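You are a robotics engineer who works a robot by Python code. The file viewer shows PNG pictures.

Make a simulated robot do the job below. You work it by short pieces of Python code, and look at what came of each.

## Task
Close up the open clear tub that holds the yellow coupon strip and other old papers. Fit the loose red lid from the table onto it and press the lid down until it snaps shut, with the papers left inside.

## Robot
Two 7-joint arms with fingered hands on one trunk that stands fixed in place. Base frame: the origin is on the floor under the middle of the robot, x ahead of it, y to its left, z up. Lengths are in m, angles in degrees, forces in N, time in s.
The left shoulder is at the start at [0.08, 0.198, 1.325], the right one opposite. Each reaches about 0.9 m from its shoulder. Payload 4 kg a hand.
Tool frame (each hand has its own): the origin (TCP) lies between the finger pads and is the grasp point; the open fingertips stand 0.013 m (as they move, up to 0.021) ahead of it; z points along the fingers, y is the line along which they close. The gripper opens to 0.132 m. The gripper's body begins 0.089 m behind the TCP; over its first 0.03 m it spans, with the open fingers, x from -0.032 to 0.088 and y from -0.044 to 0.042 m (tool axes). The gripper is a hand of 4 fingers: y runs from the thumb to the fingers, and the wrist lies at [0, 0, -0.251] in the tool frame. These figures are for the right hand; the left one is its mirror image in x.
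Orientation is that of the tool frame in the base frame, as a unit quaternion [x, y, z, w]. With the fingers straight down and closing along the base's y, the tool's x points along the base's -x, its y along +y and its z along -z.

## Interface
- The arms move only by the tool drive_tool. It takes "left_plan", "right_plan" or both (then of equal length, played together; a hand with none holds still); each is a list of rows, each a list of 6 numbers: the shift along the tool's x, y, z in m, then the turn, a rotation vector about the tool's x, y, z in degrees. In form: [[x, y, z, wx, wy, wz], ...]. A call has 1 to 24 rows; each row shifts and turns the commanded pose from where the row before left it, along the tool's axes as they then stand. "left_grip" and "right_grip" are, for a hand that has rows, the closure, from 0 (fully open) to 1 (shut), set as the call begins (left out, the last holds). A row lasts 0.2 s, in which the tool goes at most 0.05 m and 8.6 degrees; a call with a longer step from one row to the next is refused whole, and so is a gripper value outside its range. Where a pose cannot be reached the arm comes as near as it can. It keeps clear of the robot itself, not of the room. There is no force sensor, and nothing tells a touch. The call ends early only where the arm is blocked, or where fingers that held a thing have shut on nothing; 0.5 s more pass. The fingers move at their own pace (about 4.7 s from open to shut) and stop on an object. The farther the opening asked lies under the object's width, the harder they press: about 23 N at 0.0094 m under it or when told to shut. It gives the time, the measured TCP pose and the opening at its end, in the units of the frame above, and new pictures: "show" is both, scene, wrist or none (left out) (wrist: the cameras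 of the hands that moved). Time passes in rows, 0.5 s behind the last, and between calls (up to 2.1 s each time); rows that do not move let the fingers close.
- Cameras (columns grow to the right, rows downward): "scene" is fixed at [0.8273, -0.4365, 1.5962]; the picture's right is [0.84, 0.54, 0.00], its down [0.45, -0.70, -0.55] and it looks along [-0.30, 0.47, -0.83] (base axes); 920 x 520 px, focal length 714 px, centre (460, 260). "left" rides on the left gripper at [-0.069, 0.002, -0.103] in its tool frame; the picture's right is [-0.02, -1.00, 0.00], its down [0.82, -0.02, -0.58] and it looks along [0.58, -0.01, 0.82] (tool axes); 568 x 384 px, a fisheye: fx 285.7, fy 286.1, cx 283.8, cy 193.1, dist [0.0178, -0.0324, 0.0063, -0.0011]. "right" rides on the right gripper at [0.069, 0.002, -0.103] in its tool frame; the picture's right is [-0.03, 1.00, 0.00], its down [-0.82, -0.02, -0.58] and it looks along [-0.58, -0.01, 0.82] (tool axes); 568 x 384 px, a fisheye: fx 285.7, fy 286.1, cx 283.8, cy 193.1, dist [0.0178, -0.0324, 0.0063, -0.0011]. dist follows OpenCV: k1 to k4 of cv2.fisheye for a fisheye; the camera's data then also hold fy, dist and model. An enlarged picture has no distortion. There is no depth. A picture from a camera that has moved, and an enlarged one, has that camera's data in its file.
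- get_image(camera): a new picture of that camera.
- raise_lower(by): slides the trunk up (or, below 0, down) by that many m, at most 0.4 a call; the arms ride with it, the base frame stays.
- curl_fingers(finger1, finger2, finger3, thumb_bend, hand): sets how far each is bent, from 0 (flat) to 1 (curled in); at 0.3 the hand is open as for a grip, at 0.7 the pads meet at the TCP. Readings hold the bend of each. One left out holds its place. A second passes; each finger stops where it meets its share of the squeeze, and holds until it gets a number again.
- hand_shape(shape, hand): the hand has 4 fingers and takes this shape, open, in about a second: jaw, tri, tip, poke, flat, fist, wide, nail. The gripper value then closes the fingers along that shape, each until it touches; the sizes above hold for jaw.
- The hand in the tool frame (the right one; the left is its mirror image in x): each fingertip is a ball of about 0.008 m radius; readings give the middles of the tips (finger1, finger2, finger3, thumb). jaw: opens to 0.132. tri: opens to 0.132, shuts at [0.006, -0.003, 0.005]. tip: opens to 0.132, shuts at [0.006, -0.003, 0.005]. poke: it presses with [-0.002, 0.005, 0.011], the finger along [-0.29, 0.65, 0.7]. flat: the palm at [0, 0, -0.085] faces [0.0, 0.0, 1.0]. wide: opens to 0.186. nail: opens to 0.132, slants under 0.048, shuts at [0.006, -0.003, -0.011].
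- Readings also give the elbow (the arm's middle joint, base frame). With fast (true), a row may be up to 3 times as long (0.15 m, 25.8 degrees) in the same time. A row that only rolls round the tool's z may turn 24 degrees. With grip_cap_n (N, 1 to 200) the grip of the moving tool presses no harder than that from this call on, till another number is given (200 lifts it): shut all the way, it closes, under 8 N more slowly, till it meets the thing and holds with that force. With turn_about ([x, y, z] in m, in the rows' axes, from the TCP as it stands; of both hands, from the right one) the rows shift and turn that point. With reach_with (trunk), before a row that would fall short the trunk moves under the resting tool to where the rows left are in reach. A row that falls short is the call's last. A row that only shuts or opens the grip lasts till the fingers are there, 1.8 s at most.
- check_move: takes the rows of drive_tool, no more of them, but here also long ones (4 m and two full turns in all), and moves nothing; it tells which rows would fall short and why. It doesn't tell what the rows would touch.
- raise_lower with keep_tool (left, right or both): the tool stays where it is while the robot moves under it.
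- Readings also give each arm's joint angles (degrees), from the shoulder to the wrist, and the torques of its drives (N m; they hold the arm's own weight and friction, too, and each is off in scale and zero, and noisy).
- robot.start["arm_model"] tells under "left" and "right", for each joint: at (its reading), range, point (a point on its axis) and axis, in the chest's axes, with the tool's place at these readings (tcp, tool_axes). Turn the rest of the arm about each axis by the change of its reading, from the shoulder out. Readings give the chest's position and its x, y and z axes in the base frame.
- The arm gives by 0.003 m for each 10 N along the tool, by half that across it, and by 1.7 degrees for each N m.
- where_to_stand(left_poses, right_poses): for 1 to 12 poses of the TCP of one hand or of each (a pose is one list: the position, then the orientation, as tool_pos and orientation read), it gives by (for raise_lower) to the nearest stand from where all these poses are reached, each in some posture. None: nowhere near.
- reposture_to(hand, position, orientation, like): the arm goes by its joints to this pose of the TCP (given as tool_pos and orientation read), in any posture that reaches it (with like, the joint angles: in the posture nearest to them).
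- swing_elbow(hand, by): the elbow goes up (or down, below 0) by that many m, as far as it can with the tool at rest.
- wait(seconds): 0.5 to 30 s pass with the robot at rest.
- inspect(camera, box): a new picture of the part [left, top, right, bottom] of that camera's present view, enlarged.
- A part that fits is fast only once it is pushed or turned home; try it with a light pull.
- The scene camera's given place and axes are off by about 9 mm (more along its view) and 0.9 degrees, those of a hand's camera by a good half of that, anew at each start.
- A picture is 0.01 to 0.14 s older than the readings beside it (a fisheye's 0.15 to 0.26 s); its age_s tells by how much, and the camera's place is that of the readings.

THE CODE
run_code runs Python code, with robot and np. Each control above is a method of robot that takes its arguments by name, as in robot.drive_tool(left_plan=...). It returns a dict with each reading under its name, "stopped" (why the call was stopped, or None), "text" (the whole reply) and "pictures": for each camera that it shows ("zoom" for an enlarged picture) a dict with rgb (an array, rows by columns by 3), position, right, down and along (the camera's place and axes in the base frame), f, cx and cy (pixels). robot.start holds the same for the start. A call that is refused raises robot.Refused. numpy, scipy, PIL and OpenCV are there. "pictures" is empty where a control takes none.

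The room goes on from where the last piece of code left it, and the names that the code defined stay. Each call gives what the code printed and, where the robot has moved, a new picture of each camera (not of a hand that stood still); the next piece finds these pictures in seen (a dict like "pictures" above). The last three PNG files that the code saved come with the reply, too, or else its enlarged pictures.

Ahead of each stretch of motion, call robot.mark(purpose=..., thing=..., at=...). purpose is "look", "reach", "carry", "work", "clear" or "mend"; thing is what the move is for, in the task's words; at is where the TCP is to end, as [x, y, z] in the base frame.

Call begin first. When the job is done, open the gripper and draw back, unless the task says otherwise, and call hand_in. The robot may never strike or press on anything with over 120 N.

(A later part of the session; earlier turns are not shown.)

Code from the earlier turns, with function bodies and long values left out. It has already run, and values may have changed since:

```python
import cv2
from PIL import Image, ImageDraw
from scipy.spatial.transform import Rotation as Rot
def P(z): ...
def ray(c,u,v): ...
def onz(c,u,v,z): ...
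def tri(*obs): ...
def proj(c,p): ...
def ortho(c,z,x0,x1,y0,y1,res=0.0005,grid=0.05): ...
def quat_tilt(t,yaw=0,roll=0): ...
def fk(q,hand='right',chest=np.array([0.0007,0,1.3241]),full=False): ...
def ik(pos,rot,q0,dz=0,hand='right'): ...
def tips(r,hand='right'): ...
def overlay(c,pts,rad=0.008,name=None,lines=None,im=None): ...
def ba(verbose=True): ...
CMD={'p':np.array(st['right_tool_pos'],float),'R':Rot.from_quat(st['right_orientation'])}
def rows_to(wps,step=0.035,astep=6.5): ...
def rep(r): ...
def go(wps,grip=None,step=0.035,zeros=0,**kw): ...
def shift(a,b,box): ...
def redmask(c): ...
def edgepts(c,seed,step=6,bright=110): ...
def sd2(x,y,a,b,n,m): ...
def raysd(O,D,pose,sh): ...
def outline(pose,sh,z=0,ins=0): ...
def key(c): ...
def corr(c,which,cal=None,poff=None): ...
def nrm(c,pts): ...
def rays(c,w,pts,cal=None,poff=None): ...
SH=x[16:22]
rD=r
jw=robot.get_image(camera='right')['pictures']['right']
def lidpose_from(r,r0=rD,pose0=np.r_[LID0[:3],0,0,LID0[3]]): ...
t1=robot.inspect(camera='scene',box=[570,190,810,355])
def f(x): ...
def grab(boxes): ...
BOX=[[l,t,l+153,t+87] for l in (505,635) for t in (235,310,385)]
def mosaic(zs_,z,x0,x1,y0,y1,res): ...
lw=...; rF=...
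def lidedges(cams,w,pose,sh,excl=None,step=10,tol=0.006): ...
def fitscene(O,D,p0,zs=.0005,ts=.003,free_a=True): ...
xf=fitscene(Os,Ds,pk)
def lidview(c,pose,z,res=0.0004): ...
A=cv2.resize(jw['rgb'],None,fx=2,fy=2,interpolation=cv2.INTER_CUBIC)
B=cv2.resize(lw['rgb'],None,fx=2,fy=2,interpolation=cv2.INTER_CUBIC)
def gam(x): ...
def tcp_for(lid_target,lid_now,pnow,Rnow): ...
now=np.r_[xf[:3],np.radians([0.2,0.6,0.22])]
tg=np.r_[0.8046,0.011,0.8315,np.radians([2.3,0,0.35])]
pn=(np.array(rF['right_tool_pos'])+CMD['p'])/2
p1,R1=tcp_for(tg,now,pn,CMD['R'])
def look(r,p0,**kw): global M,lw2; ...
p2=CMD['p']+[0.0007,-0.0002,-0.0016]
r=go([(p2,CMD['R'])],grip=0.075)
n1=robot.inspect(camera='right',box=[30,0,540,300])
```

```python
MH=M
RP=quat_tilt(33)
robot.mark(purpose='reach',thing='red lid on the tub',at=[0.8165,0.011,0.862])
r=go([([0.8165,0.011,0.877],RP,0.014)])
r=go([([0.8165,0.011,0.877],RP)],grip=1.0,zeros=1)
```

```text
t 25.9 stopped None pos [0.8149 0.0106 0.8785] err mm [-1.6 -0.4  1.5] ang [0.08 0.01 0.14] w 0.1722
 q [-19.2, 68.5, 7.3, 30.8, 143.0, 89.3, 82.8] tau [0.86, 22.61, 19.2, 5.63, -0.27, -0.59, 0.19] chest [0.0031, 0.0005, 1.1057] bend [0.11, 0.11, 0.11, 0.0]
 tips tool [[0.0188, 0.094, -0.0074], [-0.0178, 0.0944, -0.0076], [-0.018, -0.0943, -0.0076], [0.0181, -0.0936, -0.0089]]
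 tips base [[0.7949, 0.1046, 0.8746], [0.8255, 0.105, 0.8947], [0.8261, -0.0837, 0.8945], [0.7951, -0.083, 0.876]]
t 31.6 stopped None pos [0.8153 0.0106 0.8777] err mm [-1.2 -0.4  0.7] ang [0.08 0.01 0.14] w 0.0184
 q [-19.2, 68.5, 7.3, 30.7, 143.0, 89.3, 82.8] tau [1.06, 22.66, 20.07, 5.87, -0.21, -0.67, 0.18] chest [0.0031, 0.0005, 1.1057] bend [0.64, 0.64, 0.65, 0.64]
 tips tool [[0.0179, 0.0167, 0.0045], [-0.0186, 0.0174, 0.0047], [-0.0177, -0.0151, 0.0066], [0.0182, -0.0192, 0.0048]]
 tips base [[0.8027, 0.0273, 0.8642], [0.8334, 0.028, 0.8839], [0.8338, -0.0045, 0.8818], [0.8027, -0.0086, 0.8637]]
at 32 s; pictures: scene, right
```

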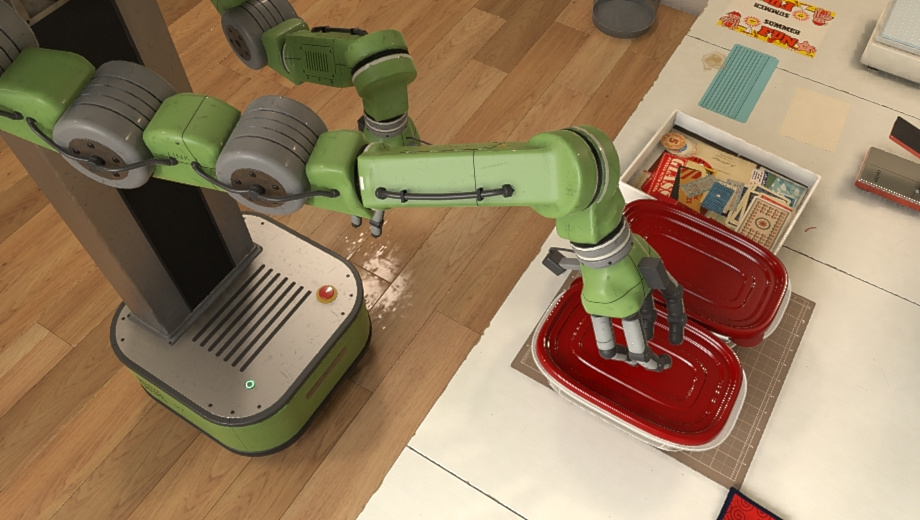

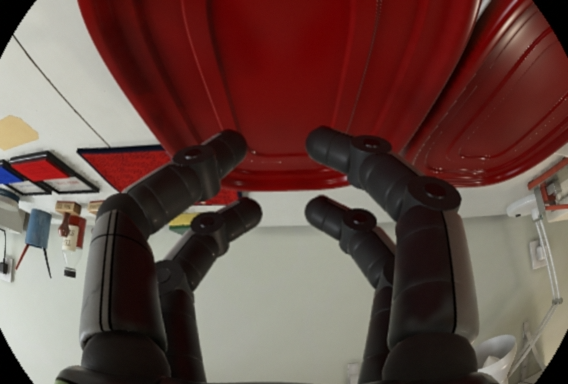

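```python
rI=r;MB=grab(BOX)
TAU0=np.array([1.0,22.5,20.2,5.9,-0.2,-0.68,0.16])
def force(r,tau0=None):
    tau0=TAU0 if tau0 is None else tau0
    p,R,pts,ax=fk(r['right_joint angles'],'right',np.array(r['chest position']),True)
    c=tips(r)[[0,3]].mean(0);J=np.cross(ax,c-pts);d=np.array(r['right_joint torques'])-tau0
    w=1/np.array([.2,.4,.4,.15,.05,.06,.04])
    F=-np.linalg.lstsq(J*w[:,None],d*w,rcond=None)[0]
    print(' force on hand',F.round(1),'Fz by J2,J3,J4',(-d[1:4]/J[1:4,2]).round(1));return F
robot.mark(purpose='work',thing='red lid on the tub',at=[0.8175,0.0115,0.845])
r=go([([0.8175,0.0115,0.862],RP,0.006),([0.8175,0.0115,0.851],RP,0.003)]);force(r)
def edge_rows(Ms):
    m=mosaic(Ms,0.823,0.665,0.945,-0.08,0.13,0.00025).astype(float);red=np.clip((m[...,0]-m[...,1])/(m[...,0]+m[...,1]+1),0,1)
    out=[]
    for c in (160,250,350,450,560,760,850,950):
        v=red[:,c-4:c+5].mean(1);i=np.where(v[:810]>0.35)[0].max();out.append(i+(v[i]-.35)/(v[i]-v[i+1]))
    v=red[470:490].mean(0);i=np.where(v>0.35)[0]
    print(' near-edge rows',np.round(out,1),'ends',i.min(),i.max());return m.astype(np.uint8)
edge_rows(MB);M=grab(BOX);Image.fromarray(edge_rows(M)).save('a.png')
```

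```text
t 33.9 stopped None pos [0.8184 0.0134 0.8522] err mm [0.9 1.9 1.2] ang [ 0.11 -0.24  0.03] w 0.0001
 q [-19.2, 69.4, 3.8, 29.3, 144.8, 84.3, 85.5] tau [1.77, 20.38, 17.87, 4.87, -0.36, -0.14, 0.12] chest [0.0028, 0.0007, 1.1057] bend [0.71, 0.71, 0.72, 0.72]
 tips tool [[0.0185, 0.005, 0.0039], [-0.0175, 0.0054, 0.0035], [-0.0183, -0.0038, 0.0038], [0.0174, -0.0055, 0.0046]]
 tips base [[0.8051, 0.0184, 0.8388], [0.835, 0.0188, 0.8589], [0.8358, 0.0096, 0.859], [0.8064, 0.0079, 0.8388]]
 force on hand [1.9 1.6 1.8] Fz by J2,J3,J4 [2.8 3.9 2.4]
 near-edge rows [714.4 755.9 772.2 776.7 777.6 772.8 758.8 713.4] ends 82 1018
 near-edge rows [722.7 763.5 779.5 783.8 784.6 779.4 764.8 718. ] ends 81 1015
at 34 s; pictures: scene, right, a.png
```

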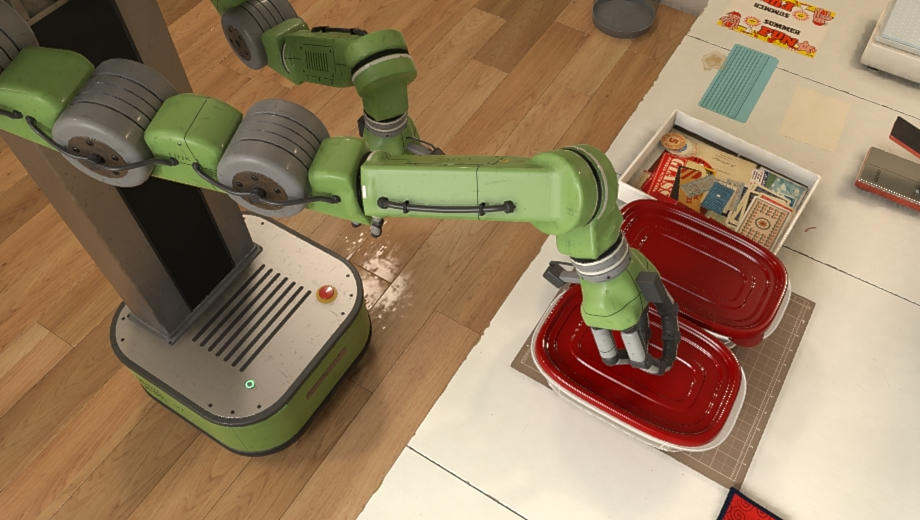

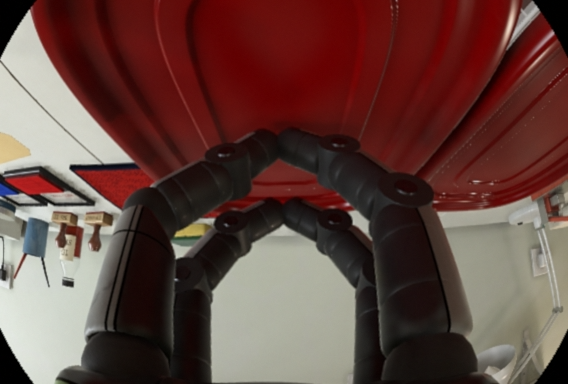

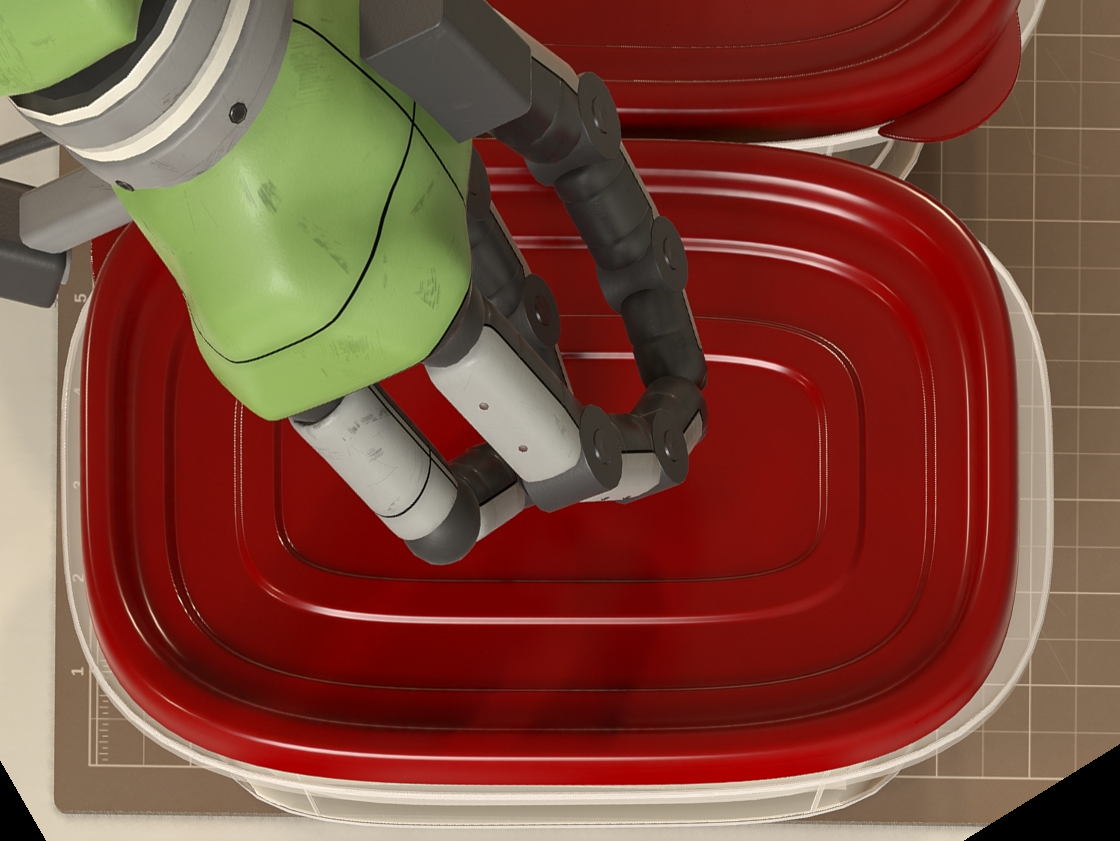

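```python
M2=M
robot.mark(purpose='work',thing='red lid on the tub',at=[0.8175,0.0115,0.843])
r=go([([0.8175,0.0115,0.843],RP,0.002)]);force(r)
M=grab(BOX);Image.fromarray(edge_rows(M)).save('a.png')
```

```text
t 35.0 stopped None pos [0.8183 0.0131 0.852 ] err mm [0.8 1.6 9. ] ang [ 0.22 -0.46  0.07] w 0.0001
 q [-19.1, 69.2, 3.7, 29.5, 145.1, 83.7, 85.7] tau [2.42, 13.24, 10.08, 2.25, -0.03, 1.22, 0.06] chest [0.0017, 0.0004, 1.1065] bend [0.72, 0.71, 0.72, 0.71]
 tips tool [[0.0185, 0.005, 0.0039], [-0.018, 0.0055, 0.0057], [-0.018, -0.0033, 0.0049], [0.0176, -0.0043, 0.0037]]
 tips base [[0.805, 0.0181, 0.8386], [0.8365, 0.0186, 0.8572], [0.836, 0.0098, 0.8578], [0.8057, 0.0088, 0.8392]]
 force on hand [4.9 2.6 8.9] Fz by J2,J3,J4 [12.3 17.   8.6]
 near-edge rows [724.1 764.9 780.8 785.3 785.8 780.7 766.2 719.2] ends 81 1015
at 35 s; pictures: scene, a.png
```

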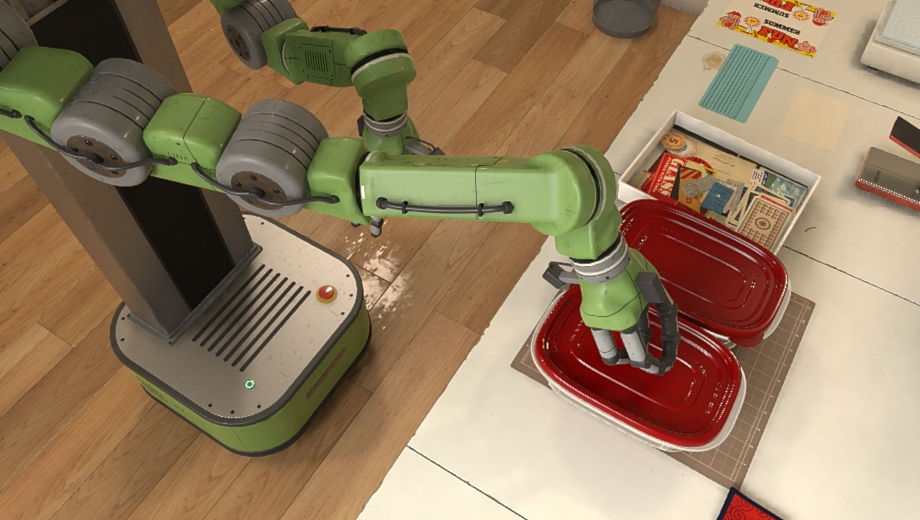

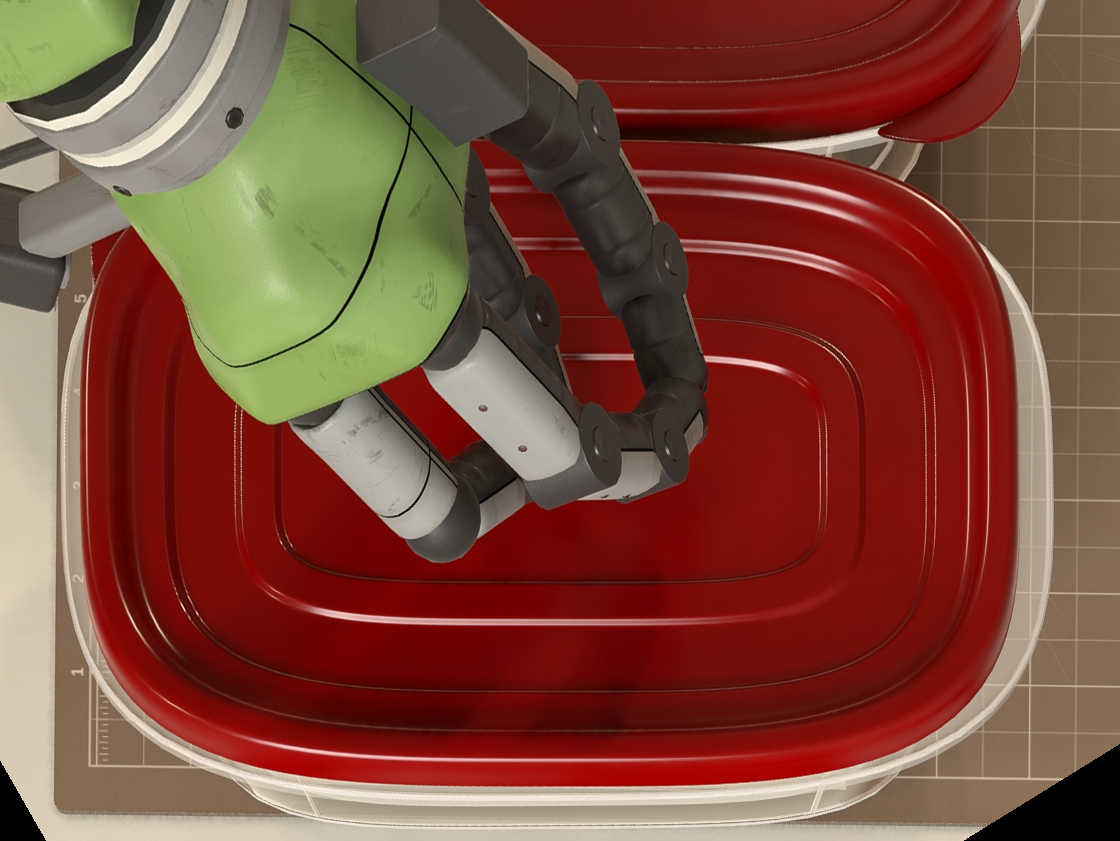

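```python
M3=M
robot.mark(purpose='work',thing='red lid on the tub',at=[0.8175,0.0115,0.832])
r=go([([0.8170,0.0115,0.832],RP,0.002)]);force(r);print([l for l in r['text'].split('\n') if ':' not in l or 'block' in l or 'reach' in l])
M=grab(BOX);Image.fromarray(edge_rows(M)).save('a.png')
```

```text
t 36.6 stopped None pos [0.8185 0.0113 0.8516] err mm [ 1.5 -0.2 19.6] ang [ 0.36 -1.08 -0.01] w 0.0001
 q [-19.1, 69.4, 3.2, 29.4, 145.3, 82.5, 86.3] tau [0.23, 2.48, -2.37, -2.61, 1.09, 3.54, 0.16] chest [-0.0011, 0.0011, 1.106] bend [0.72, 0.71, 0.72, 0.72]
 tips tool [[0.0185, 0.005, 0.0039], [-0.018, 0.0055, 0.0057], [-0.018, -0.0033, 0.0049], [0.0176, -0.0043, 0.0037]]
 tips base [[0.8054, 0.0164, 0.838], [0.8366, 0.0168, 0.857], [0.8362, 0.008, 0.8576], [0.806, 0.0071, 0.8386]]
 force on hand [ 9.4  1.2 21. ] Fz by J2,J3,J4 [26.5 37.7 19.9]
[]
 near-edge rows [724.4 766.2 782.5 787.1 787.7 782.6 768.5 722.7] ends 83 1018
at 37 s; pictures: scene, a.png
```

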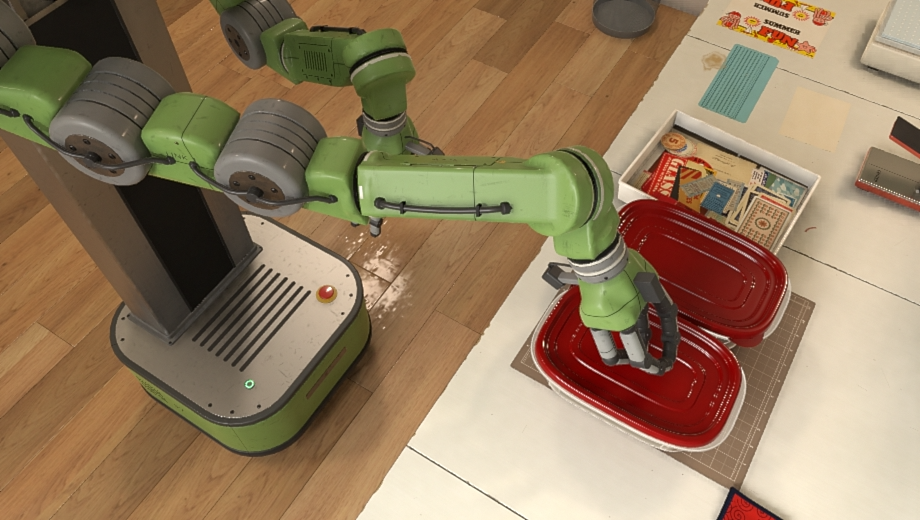

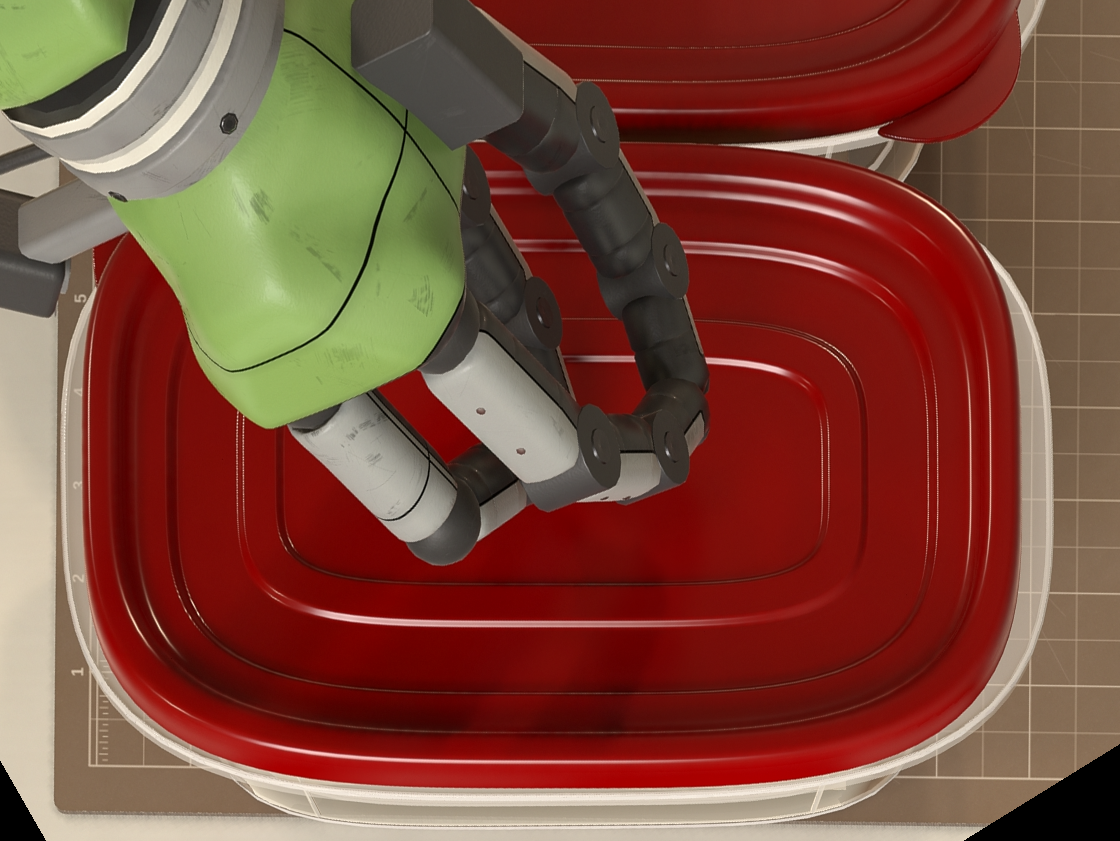

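```python
M4=M;rJ=r
BOXN=[[l,t,l+153,t+87] for l in (570,690) for t in (180,240,300)]
MN=grab(BOXN)
Image.fromarray(mosaic(MN,0.823,0.665,0.945,0.07,0.28,0.00025)).save('a.png')
for nm,Ms in (('rest',MB),('3N',M2),('13N',M3),('28N',M4)):
    p0=np.r_[0.8032,0.011,0.824,np.radians([-0.3,0.8,0.3])]
    O,D=lidedges(Ms,'scene',p0,SH);print(nm,end=' ');fitscene(O,D,p0,zs=.01,ts=.02,free_a=False)
o1=robot.inspect(camera='right',box=[410,150,560,250]);Image.fromarray(P(o1)['rgb']).save('b.png')
o2=robot.inspect(camera='scene',box=[660,395,760,460]);Image.fromarray(P(o2)['rgb']).save('c.png')
```

```text
rest fit [0.8032 0.0108 0.8264] [-1.2689  0.553   0.1327] [-0.  0.  0.] rms mm 0.196 224
3N fit [0.8027 0.0098 0.8249] [-1.1675  0.5823  0.2261] [-0.  0.  0.] rms mm 0.192 227
13N fit [0.8027 0.0095 0.8249] [-1.2145  0.5762  0.2275] [-0.  0.  0.] rms mm 0.2 227
28N fit [0.8032 0.0091 0.8248] [-1.2317  0.5512  0.2295] [-0.  0.  0.] rms mm 0.195 225
at 37 s; pictures: a.png, b.png, c.png
```

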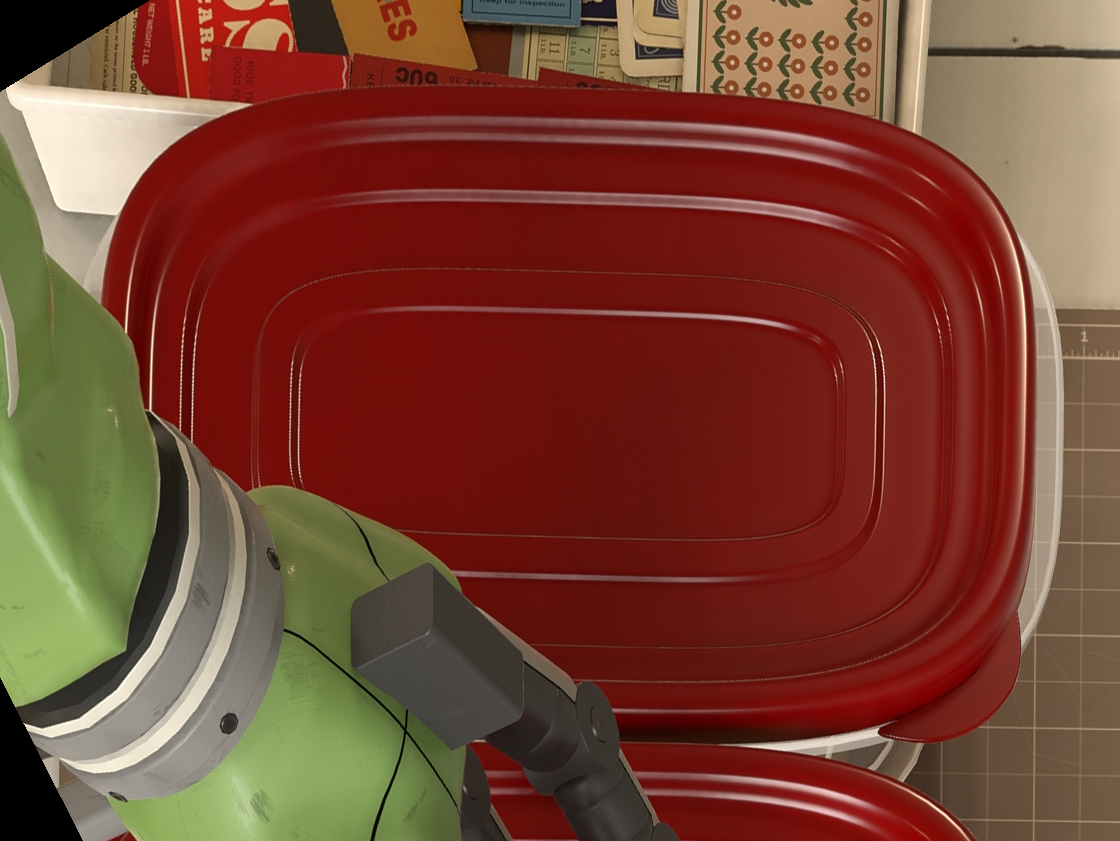

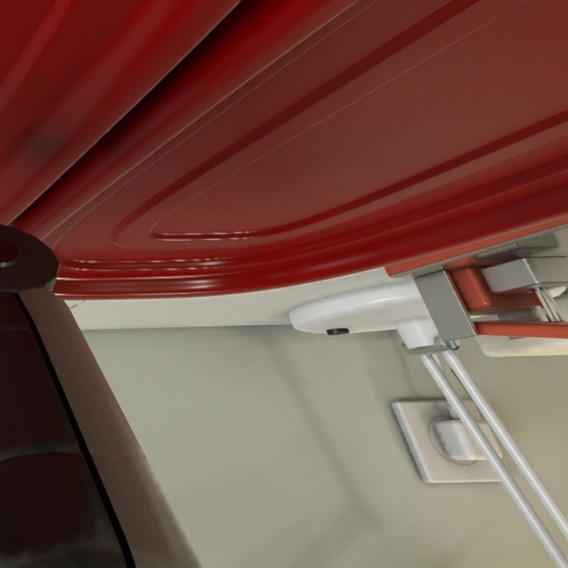

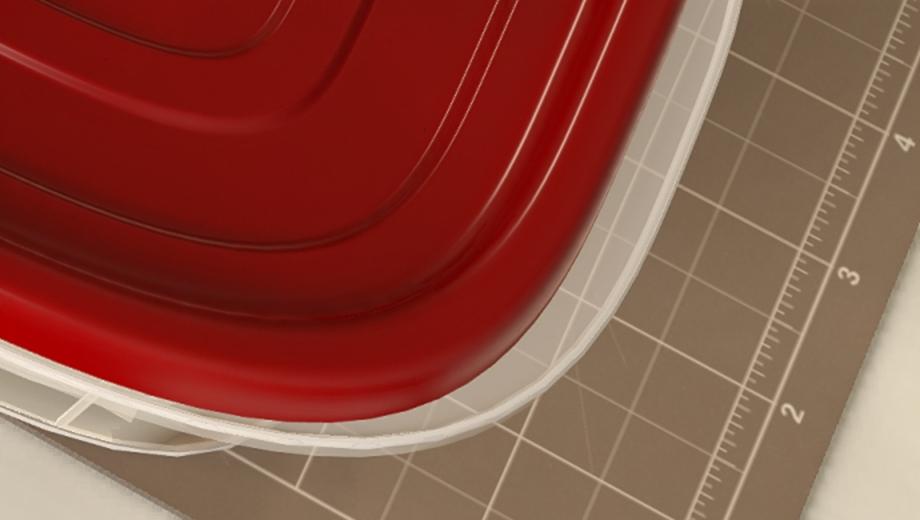

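```python
robot.mark(purpose='work',thing='red lid on the tub',at=[0.8165,0.012,0.821])
r=go([([0.8165,0.012,0.821],RP,0.002)]);force(r);print([l for l in r['text'].split('\n') if ':' not in l or 'block' in l or 'reach' in l])
M5=grab(BOX);Image.fromarray(edge_rows(M5)).save('a.png')
def prof(Ms):
    return mosaic(Ms,0.823,0.665,0.945,-0.08,0.13,0.00025)
mm=[prof(x) for x in (MB,M2,M3,M4,M5)]
def sh1(a,b):
    a=np.gradient(a);b=np.gradient(b);x=np.arange(len(a));ss=np.arange(-12,12.01,.1)
    return ss[np.argmax([np.dot(a,np.interp(x+s,x,b)) for s in ss])].round(1)
def rel(m0,m):
    g=lambda m:m[...,1].astype(float)
    return dict(flangeR=sh1(g(m0)[470:490,1035:1066].mean(0),g(m)[470:490,1035:1066].mean(0)),
      base_y=sh1(g(m0)[812:836,500:620].mean(1),g(m)[812:836,500:620].mean(1)),
      lidR=sh1(g(m0)[440:470,915:950].mean(0),g(m)[440:470,915:950].mean(0)),
      lidL=sh1(g(m0)[470:500,225:260].mean(0),g(m)[470:500,225:260].mean(0)),
      lid_y=sh1(g(m0)[600:640,480:620].mean(1),g(m)[600:640,480:620].mean(1)))
for m in mm: print({k:float(v) for k,v in rel(mm[0],m).items()})
Image.fromarray(np.hstack([cv2.resize(m[740:840,540:580],None,fx=5,fy=5,interpolation=cv2.INTER_CUBIC) for m in mm])).save('b.png')
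```

```text
t 38.1 stopped None pos [0.8188 0.0114 0.8515] err mm [ 2.3 -0.6 30.5] ang [ 0.28 -1.55 -0.15] w 0.0001
 q [-19.1, 69.8, 2.5, 29.0, 145.5, 81.4, 86.9] tau [-1.19, -6.31, -12.01, -5.92, 2.05, 4.99, 0.21] chest [-0.0025, 0.0002, 1.1069] bend [0.72, 0.71, 0.72, 0.72]
 tips tool [[0.0185, 0.005, 0.0039], [-0.018, 0.0055, 0.0057], [-0.018, -0.0033, 0.0049], [0.0176, -0.0043, 0.0037]]
 tips base [[0.8058, 0.0165, 0.8378], [0.8369, 0.0168, 0.857], [0.8364, 0.008, 0.8577], [0.8064, 0.0072, 0.8384]]
 force on hand [10.7 -0.8 30.8] Fz by J2,J3,J4 [38.  53.7 27.5]
[]
 near-edge rows [724.4 767.2 783.8 788.6 789.2 784.2 770.4 725.6] ends 85 1020
{'flangeR': -0.0, 'base_y': -0.0, 'lidR': -0.0, 'lidL': -0.0, 'lid_y': -0.0}
{'flangeR': -1.0, 'base_y': 3.0, 'lidR': -3.0, 'lidL': -1.0, 'lid_y': 7.0}
{'flangeR': -2.0, 'base_y': 4.0, 'lidR': -3.0, 'lidL': -1.0, 'lid_y': 9.0}
{'flangeR': -2.0, 'base_y': 4.0, 'lidR': -1.0, 'lidL': 1.0, 'lid_y': 10.0}
{'flangeR': -2.0, 'base_y': 3.0, 'lidR': 1.0, 'lidL': 3.0, 'lid_y': 12.0}
at 38 s; pictures: scene, a.png, b.png
```

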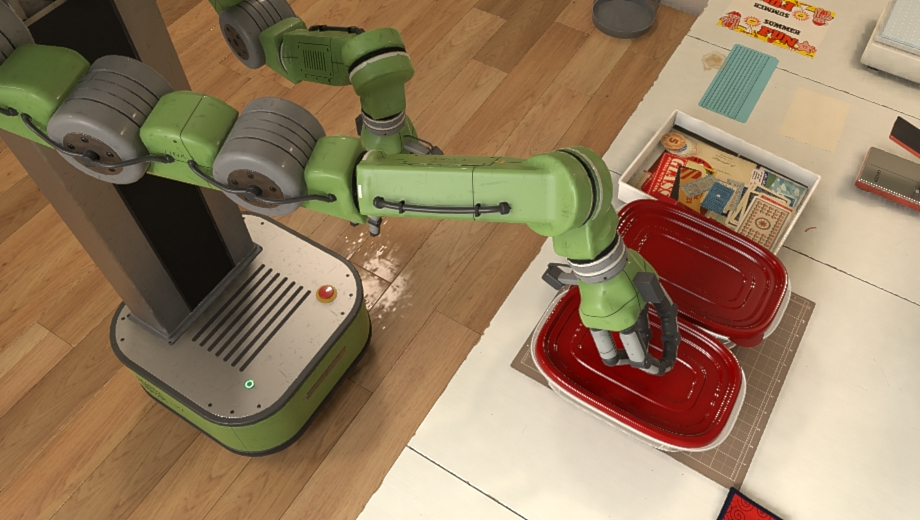

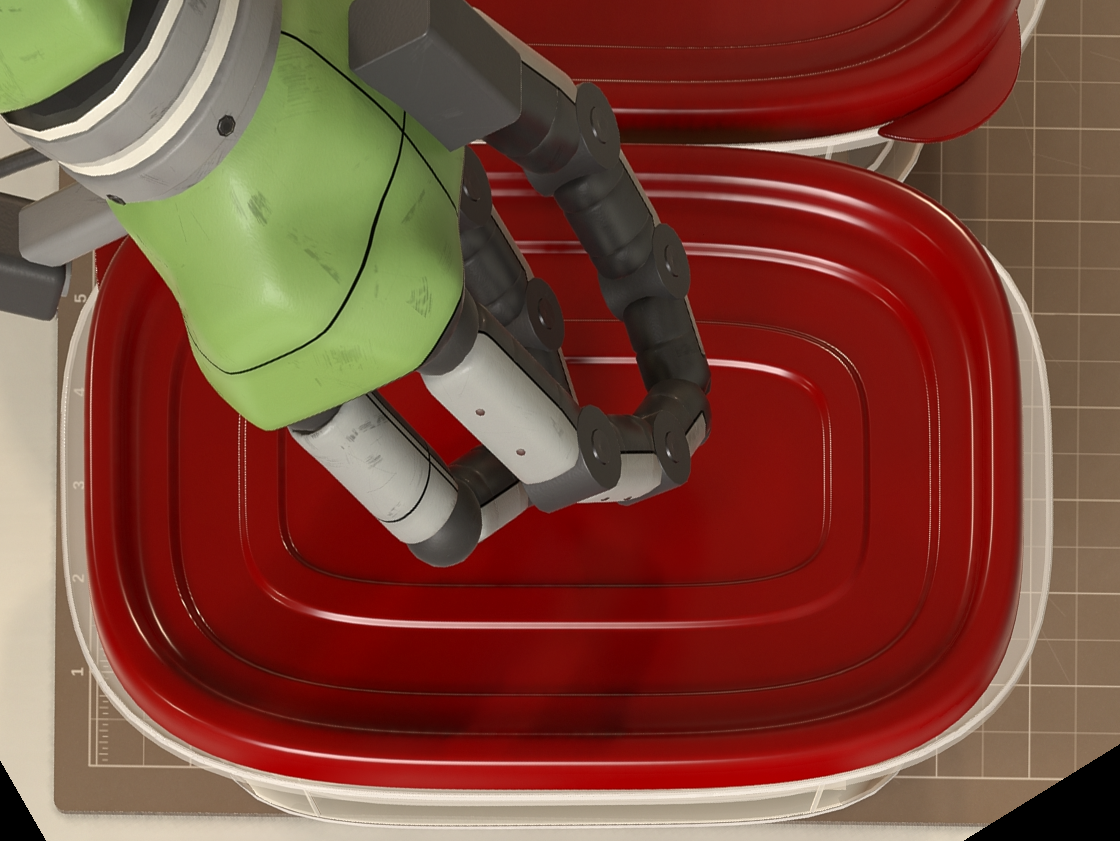

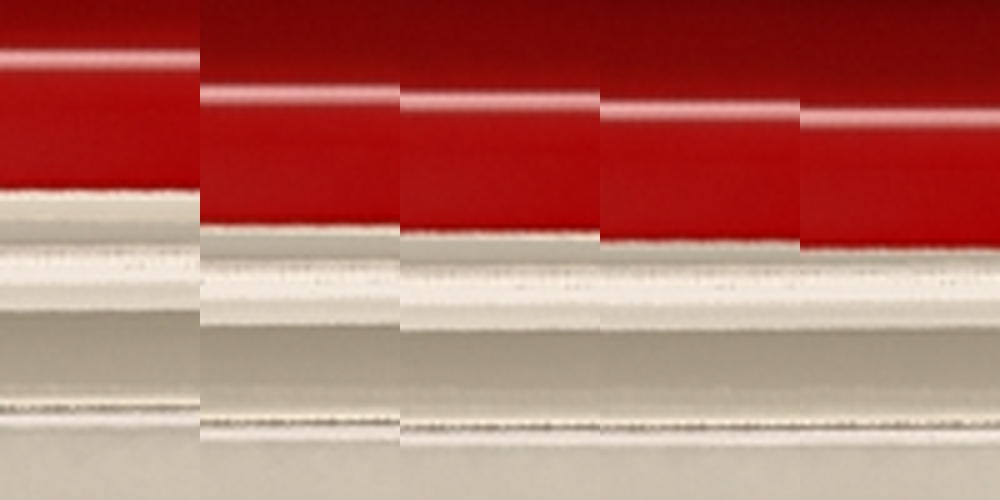

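```python
robot.mark(purpose='clear',thing='red lid on the tub',at=[0.812,0.012,0.872])
r=go([([0.8175,0.0115,0.853],RP,0.008),([0.812,0.012,0.872],RP,0.012)]);force(r);rK=r
M6=grab(BOX);m6=edge_rows(M6);Image.fromarray(m6).save('a.png');mm.append(m6)
print({k:float(v) for k,v in rel(mm[0],m6).items()})
for nm,Ms in (('40N',M5),('free',M6)):
    p0=np.r_[0.8032,0.011,0.824,np.radians([-0.3,0.8,0.3])]
    O,D=lidedges(Ms,'scene',p0,SH);print(nm,end=' ');fitscene(O,D,p0,zs=.01,ts=.02,free_a=False)
Image.fromarray(np.hstack([cv2.resize(m[740:840,540:576],None,fx=5,fy=5,interpolation=cv2.INTER_CUBIC) for m in mm])).save('b.png')
```

```text
t 40.1 stopped None pos [0.8126 0.0144 0.8713] err mm [ 0.6  2.4 -0.7] ang [0.11 0.12 0.03] w 0.0001
 q [-19.5, 66.9, 7.7, 32.1, 142.7, 89.6, 83.0] tau [0.81, 22.9, 20.42, 5.81, -0.13, -0.77, 0.2] chest [0.0031, 0.0007, 1.1047] bend [0.71, 0.71, 0.72, 0.71]
 tips tool [[0.0185, 0.005, 0.0039], [-0.018, 0.0055, 0.0057], [-0.018, -0.0033, 0.0049], [0.0176, -0.0043, 0.0037]]
 tips base [[0.7992, 0.0194, 0.858], [0.8308, 0.0199, 0.8763], [0.8304, 0.0111, 0.877], [0.7998, 0.0101, 0.8586]]
 force on hand [-0.7 -0.5  0.2] Fz by J2,J3,J4 [-0.5 -0.4  0.2]
 near-edge rows [731.  769.3 784.2 788.3 788.7 782.7 767.2 718. ] ends 76 1011
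{'flangeR': -12.0, 'base_y': 1.0, 'lidR': -8.0, 'lidL': -7.0, 'lid_y': 11.0}
40N fit [0.8037 0.0088 0.8247] [-1.0909  0.5666  0.2379] [-0.  0.  0.] rms mm 0.188 226
free fit [0.8015 0.0085 0.8253] [-1.4215  0.588   0.3069] [-0.  0.  0.] rms mm 0.184 225
at 40 s; pictures: scene, right, left, a.png, b.png
```

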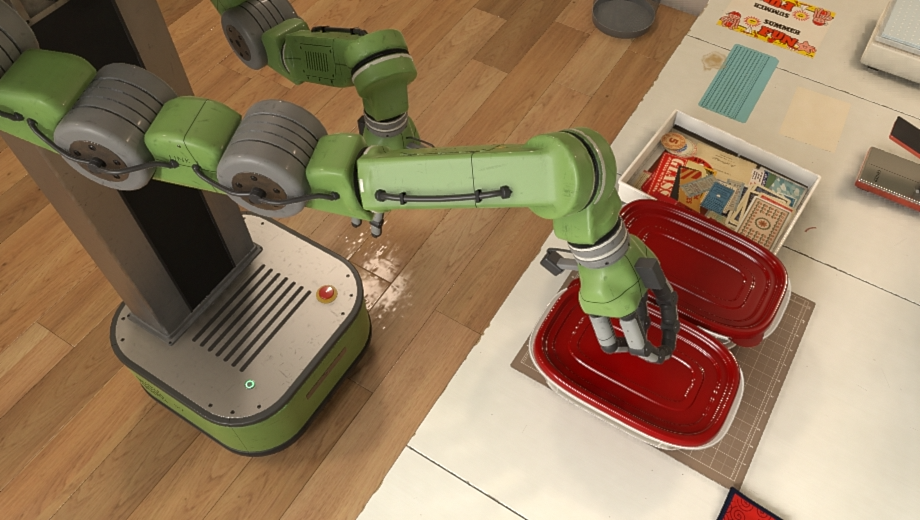

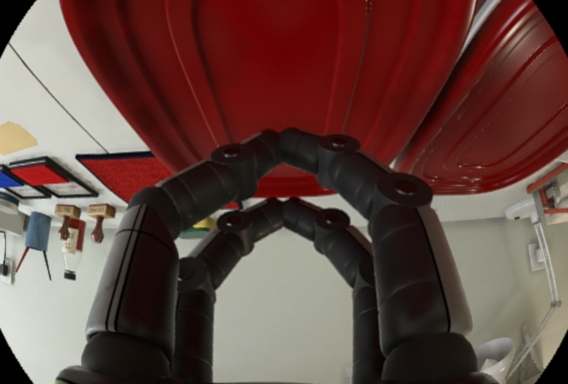

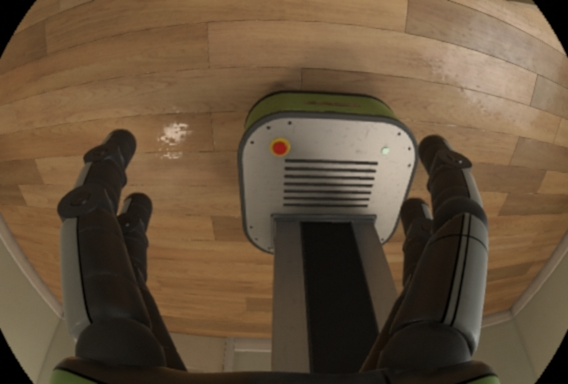

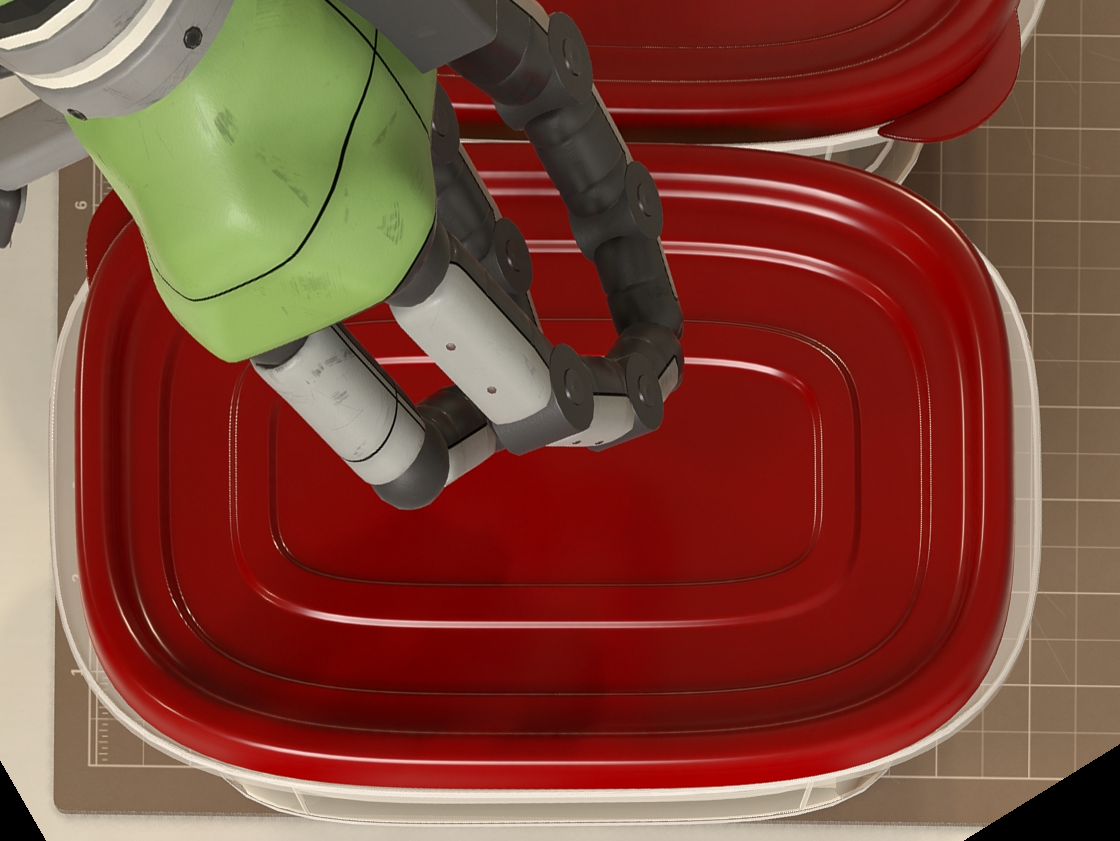

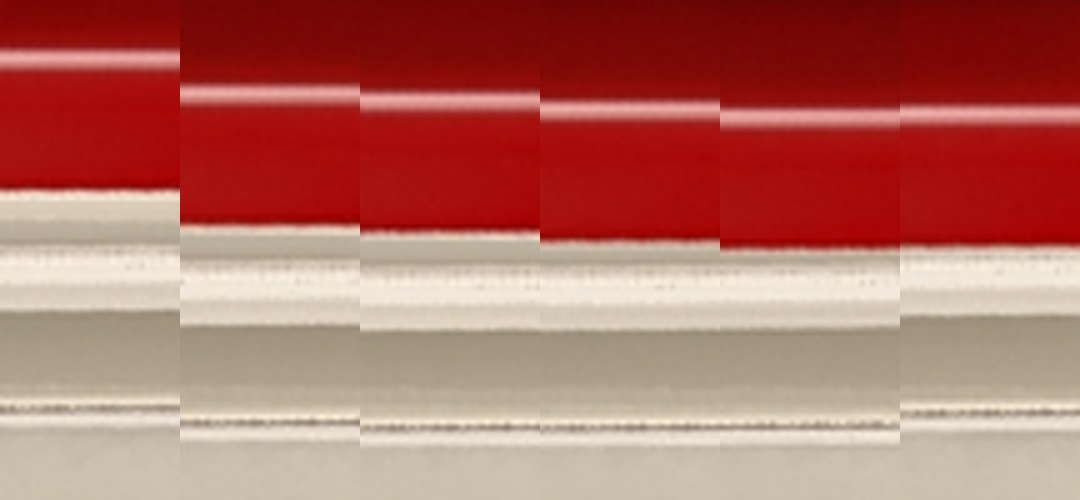

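```python
from scipy.ndimage import map_coordinates, gaussian_filter
def flange_pts(Ms,cx,cy,yaw,y0,y1,ranges):
    res=0.0002;x0=0.665
    m=mosaic(Ms,0.823,x0,0.945,y0,y1,res).astype(float)
    return m,res,x0
mA=mosaic(M6,0.823,0.665,0.945,-0.085,0.105,0.0002)
mN=mosaic([t1],0.823,0.665,0.945,0.078,0.268,0.0002)
MN2=grab(BOXN);mN2=mosaic(MN2,0.823,0.665,0.945,0.078,0.268,0.0002)
def rot(m,ang,c): return cv2.warpAffine(m,cv2.getRotationMatrix2D(c,ang,1),m.shape[1::-1],flags=cv2.INTER_CUBIC)
mNr=rot(mN,1.8,(708,475));mN2r=rot(mN2,1.8,(708,475))
def ends(m,r0=440,r1=480):
    v=m[r0:r1].astype(float).mean(0);red=(v[:,0]-v[:,1])/(v[:,0]+v[:,1]+1);i=np.where(red>.35)[0];a,b=i.min(),i.max()
    g=v[:,1]
    def mid(k,s):
        seg=g[k-4:k+5];h=(seg[0]+seg[-1])/2
        j=np.where((seg[:-1]-h)*(seg[1:]-h)<=0)[0][0];return k-4+j+(h-seg[j])/(seg[j+1]-seg[j])
    return mid(a,1),mid(b,1),v
import matplotlib;matplotlib.use('Agg');import matplotlib.pyplot as plt
fig,ax=plt.subplots(1,2,figsize=(12,5))
for nm,m in (('ours',mA),('shut',mNr)):
    a,b,v=ends(m);print(nm,a,b,b-a)
    x=np.arange(len(v));ax[0].plot((x-a)*.2,v[:,2],label=nm);ax[1].plot((x-b)*.2,v[:,2],label=nm)
ax[0].set_xlim(-12,3);ax[1].set_xlim(-3,12);ax[0].legend();ax[0].grid();ax[1].grid();fig.savefig('a.png')
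Image.fromarray(np.hstack([mA[400:950,0:600],mNr[400:950,27:627]])).save('b.png')
Image.fromarray(np.hstack([mA[400:950,760:1360],mN2r[400:950,787:1387]])).save('c.png')
```

```text
Traceback (most recent call last):
  File "code38", line 18, in <module>
    import matplotlib;matplotlib.use('Agg');import matplotlib.pyplot as plt
    ^^^^^^^^^^^^^^^^^
ModuleNotFoundError: No module named 'matplotlib'
at 40 s; pictures: 190_zoom.png, 191_zoom.png, 192_zoom.png
```

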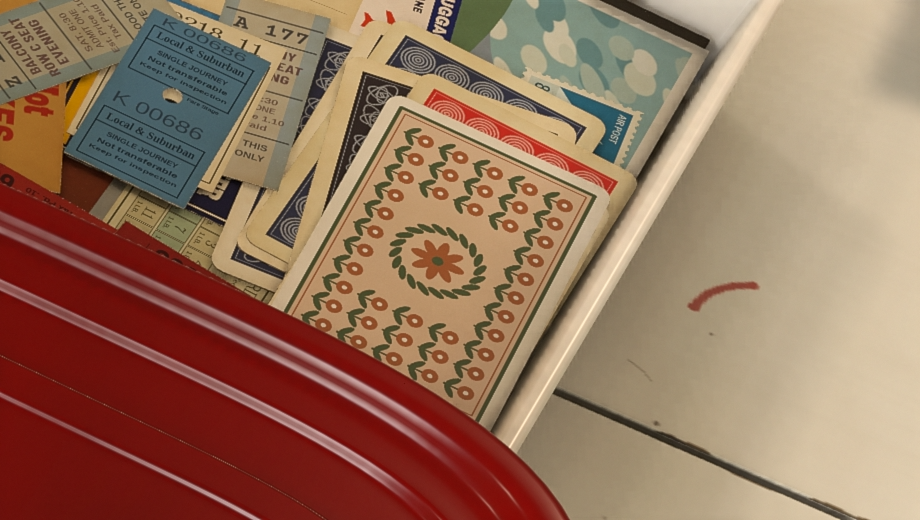

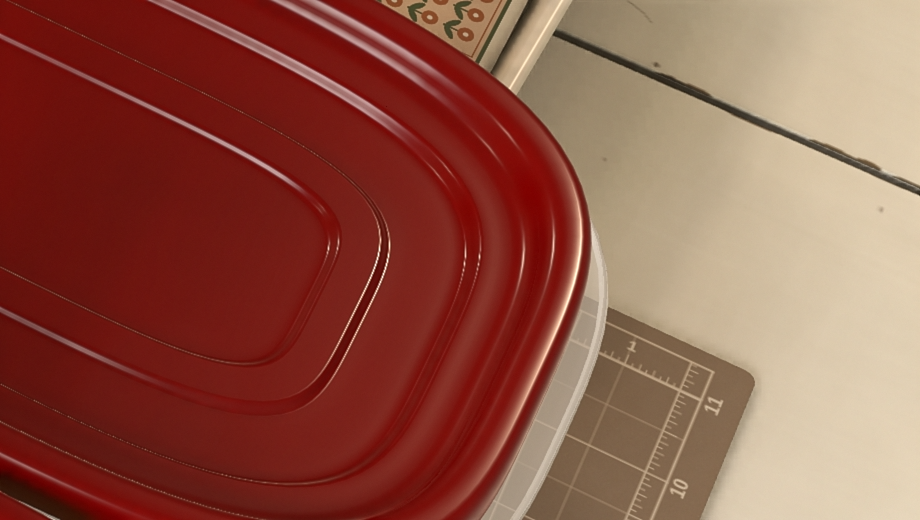

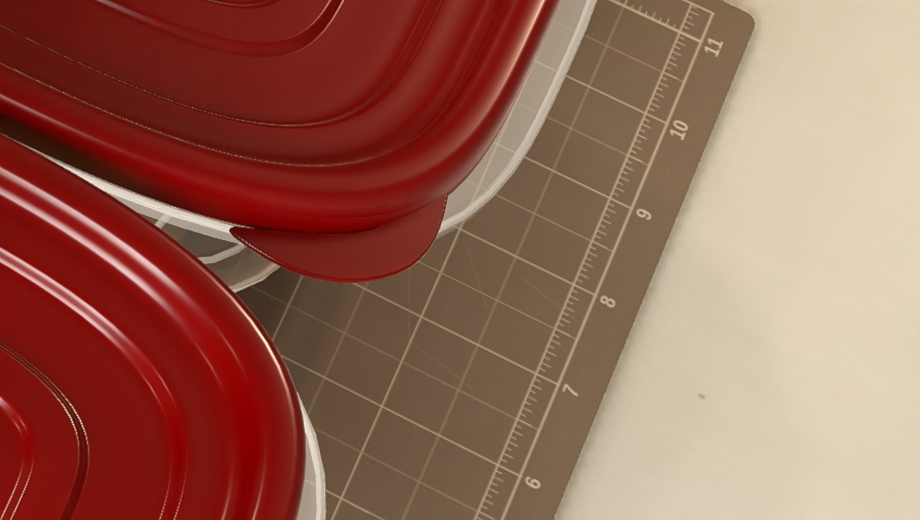

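```python
for nm,m in (('ours',mA),('shut',mNr)):
    a,b,v=ends(m);print(nm,a,b,b-a)
    x=np.arange(len(v))
    print(' L',np.interp(a-np.arange(22,42),x,v[:,2]).round(0));print(' R',np.interp(b+np.arange(26,46),x,v[:,2]).round(0))
Image.fromarray(np.hstack([mA[400:950,0:600],mNr[400:950,27:627]])).save('b.png')
Image.fromarray(np.hstack([mA[400:950,760:1360],mN2r[400:950,787:1387]])).save('c.png')
# near-side gap between lid edge and flange edge along the tub, for each stage
def gaps(m,c0):
    out=[]
    for dc in (-330,-250,0,250,330):
        v=m[:,c0+dc-1:c0+dc+2].astype(float).mean(1);red=(v[:,0]-v[:,1])/(v[:,0]+v[:,1]+1);i=np.where(red[:810]>.35)[0].max()
        out.append(cv2.resize(m[i-10:i+35,c0+dc-12:c0+dc+12],None,fx=4,fy=4,interpolation=cv2.INTER_CUBIC))
    return np.hstack(out)
Image.fromarray(np.vstack([gaps(mm[1],557),gaps(mm[4],557),gaps(mm[5],546)])).save('a.png')
```

```text
ours 93.34717715768981 1265.0693807339449 1171.722203576255
 L [127. 131. 141. 141. 137. 158. 182. 183. 176. 167. 148. 147. 162. 168. 167. 167. 167. 167. 167. 167.]
 R [142. 159. 176. 178. 175. 169. 163. 163. 169. 145. 123.  77.  73.  75.  75.  75.  75.  75.  75.  75.]
shut 120.64459930313589 1291.6138211382113 1170.9692218350754
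 L [203. 207. 177. 146. 136. 145. 161. 170. 170. 164. 151. 128.  99.  77.  67.  67.  69.  70.  68.  66.]
 R [133. 144. 161. 172. 171. 164. 158. 157. 158. 152. 133. 104.  80.  69.  69.  70.  71.  71.  71.  71.]
at 40 s; pictures: b.png, c.png, a.png
```

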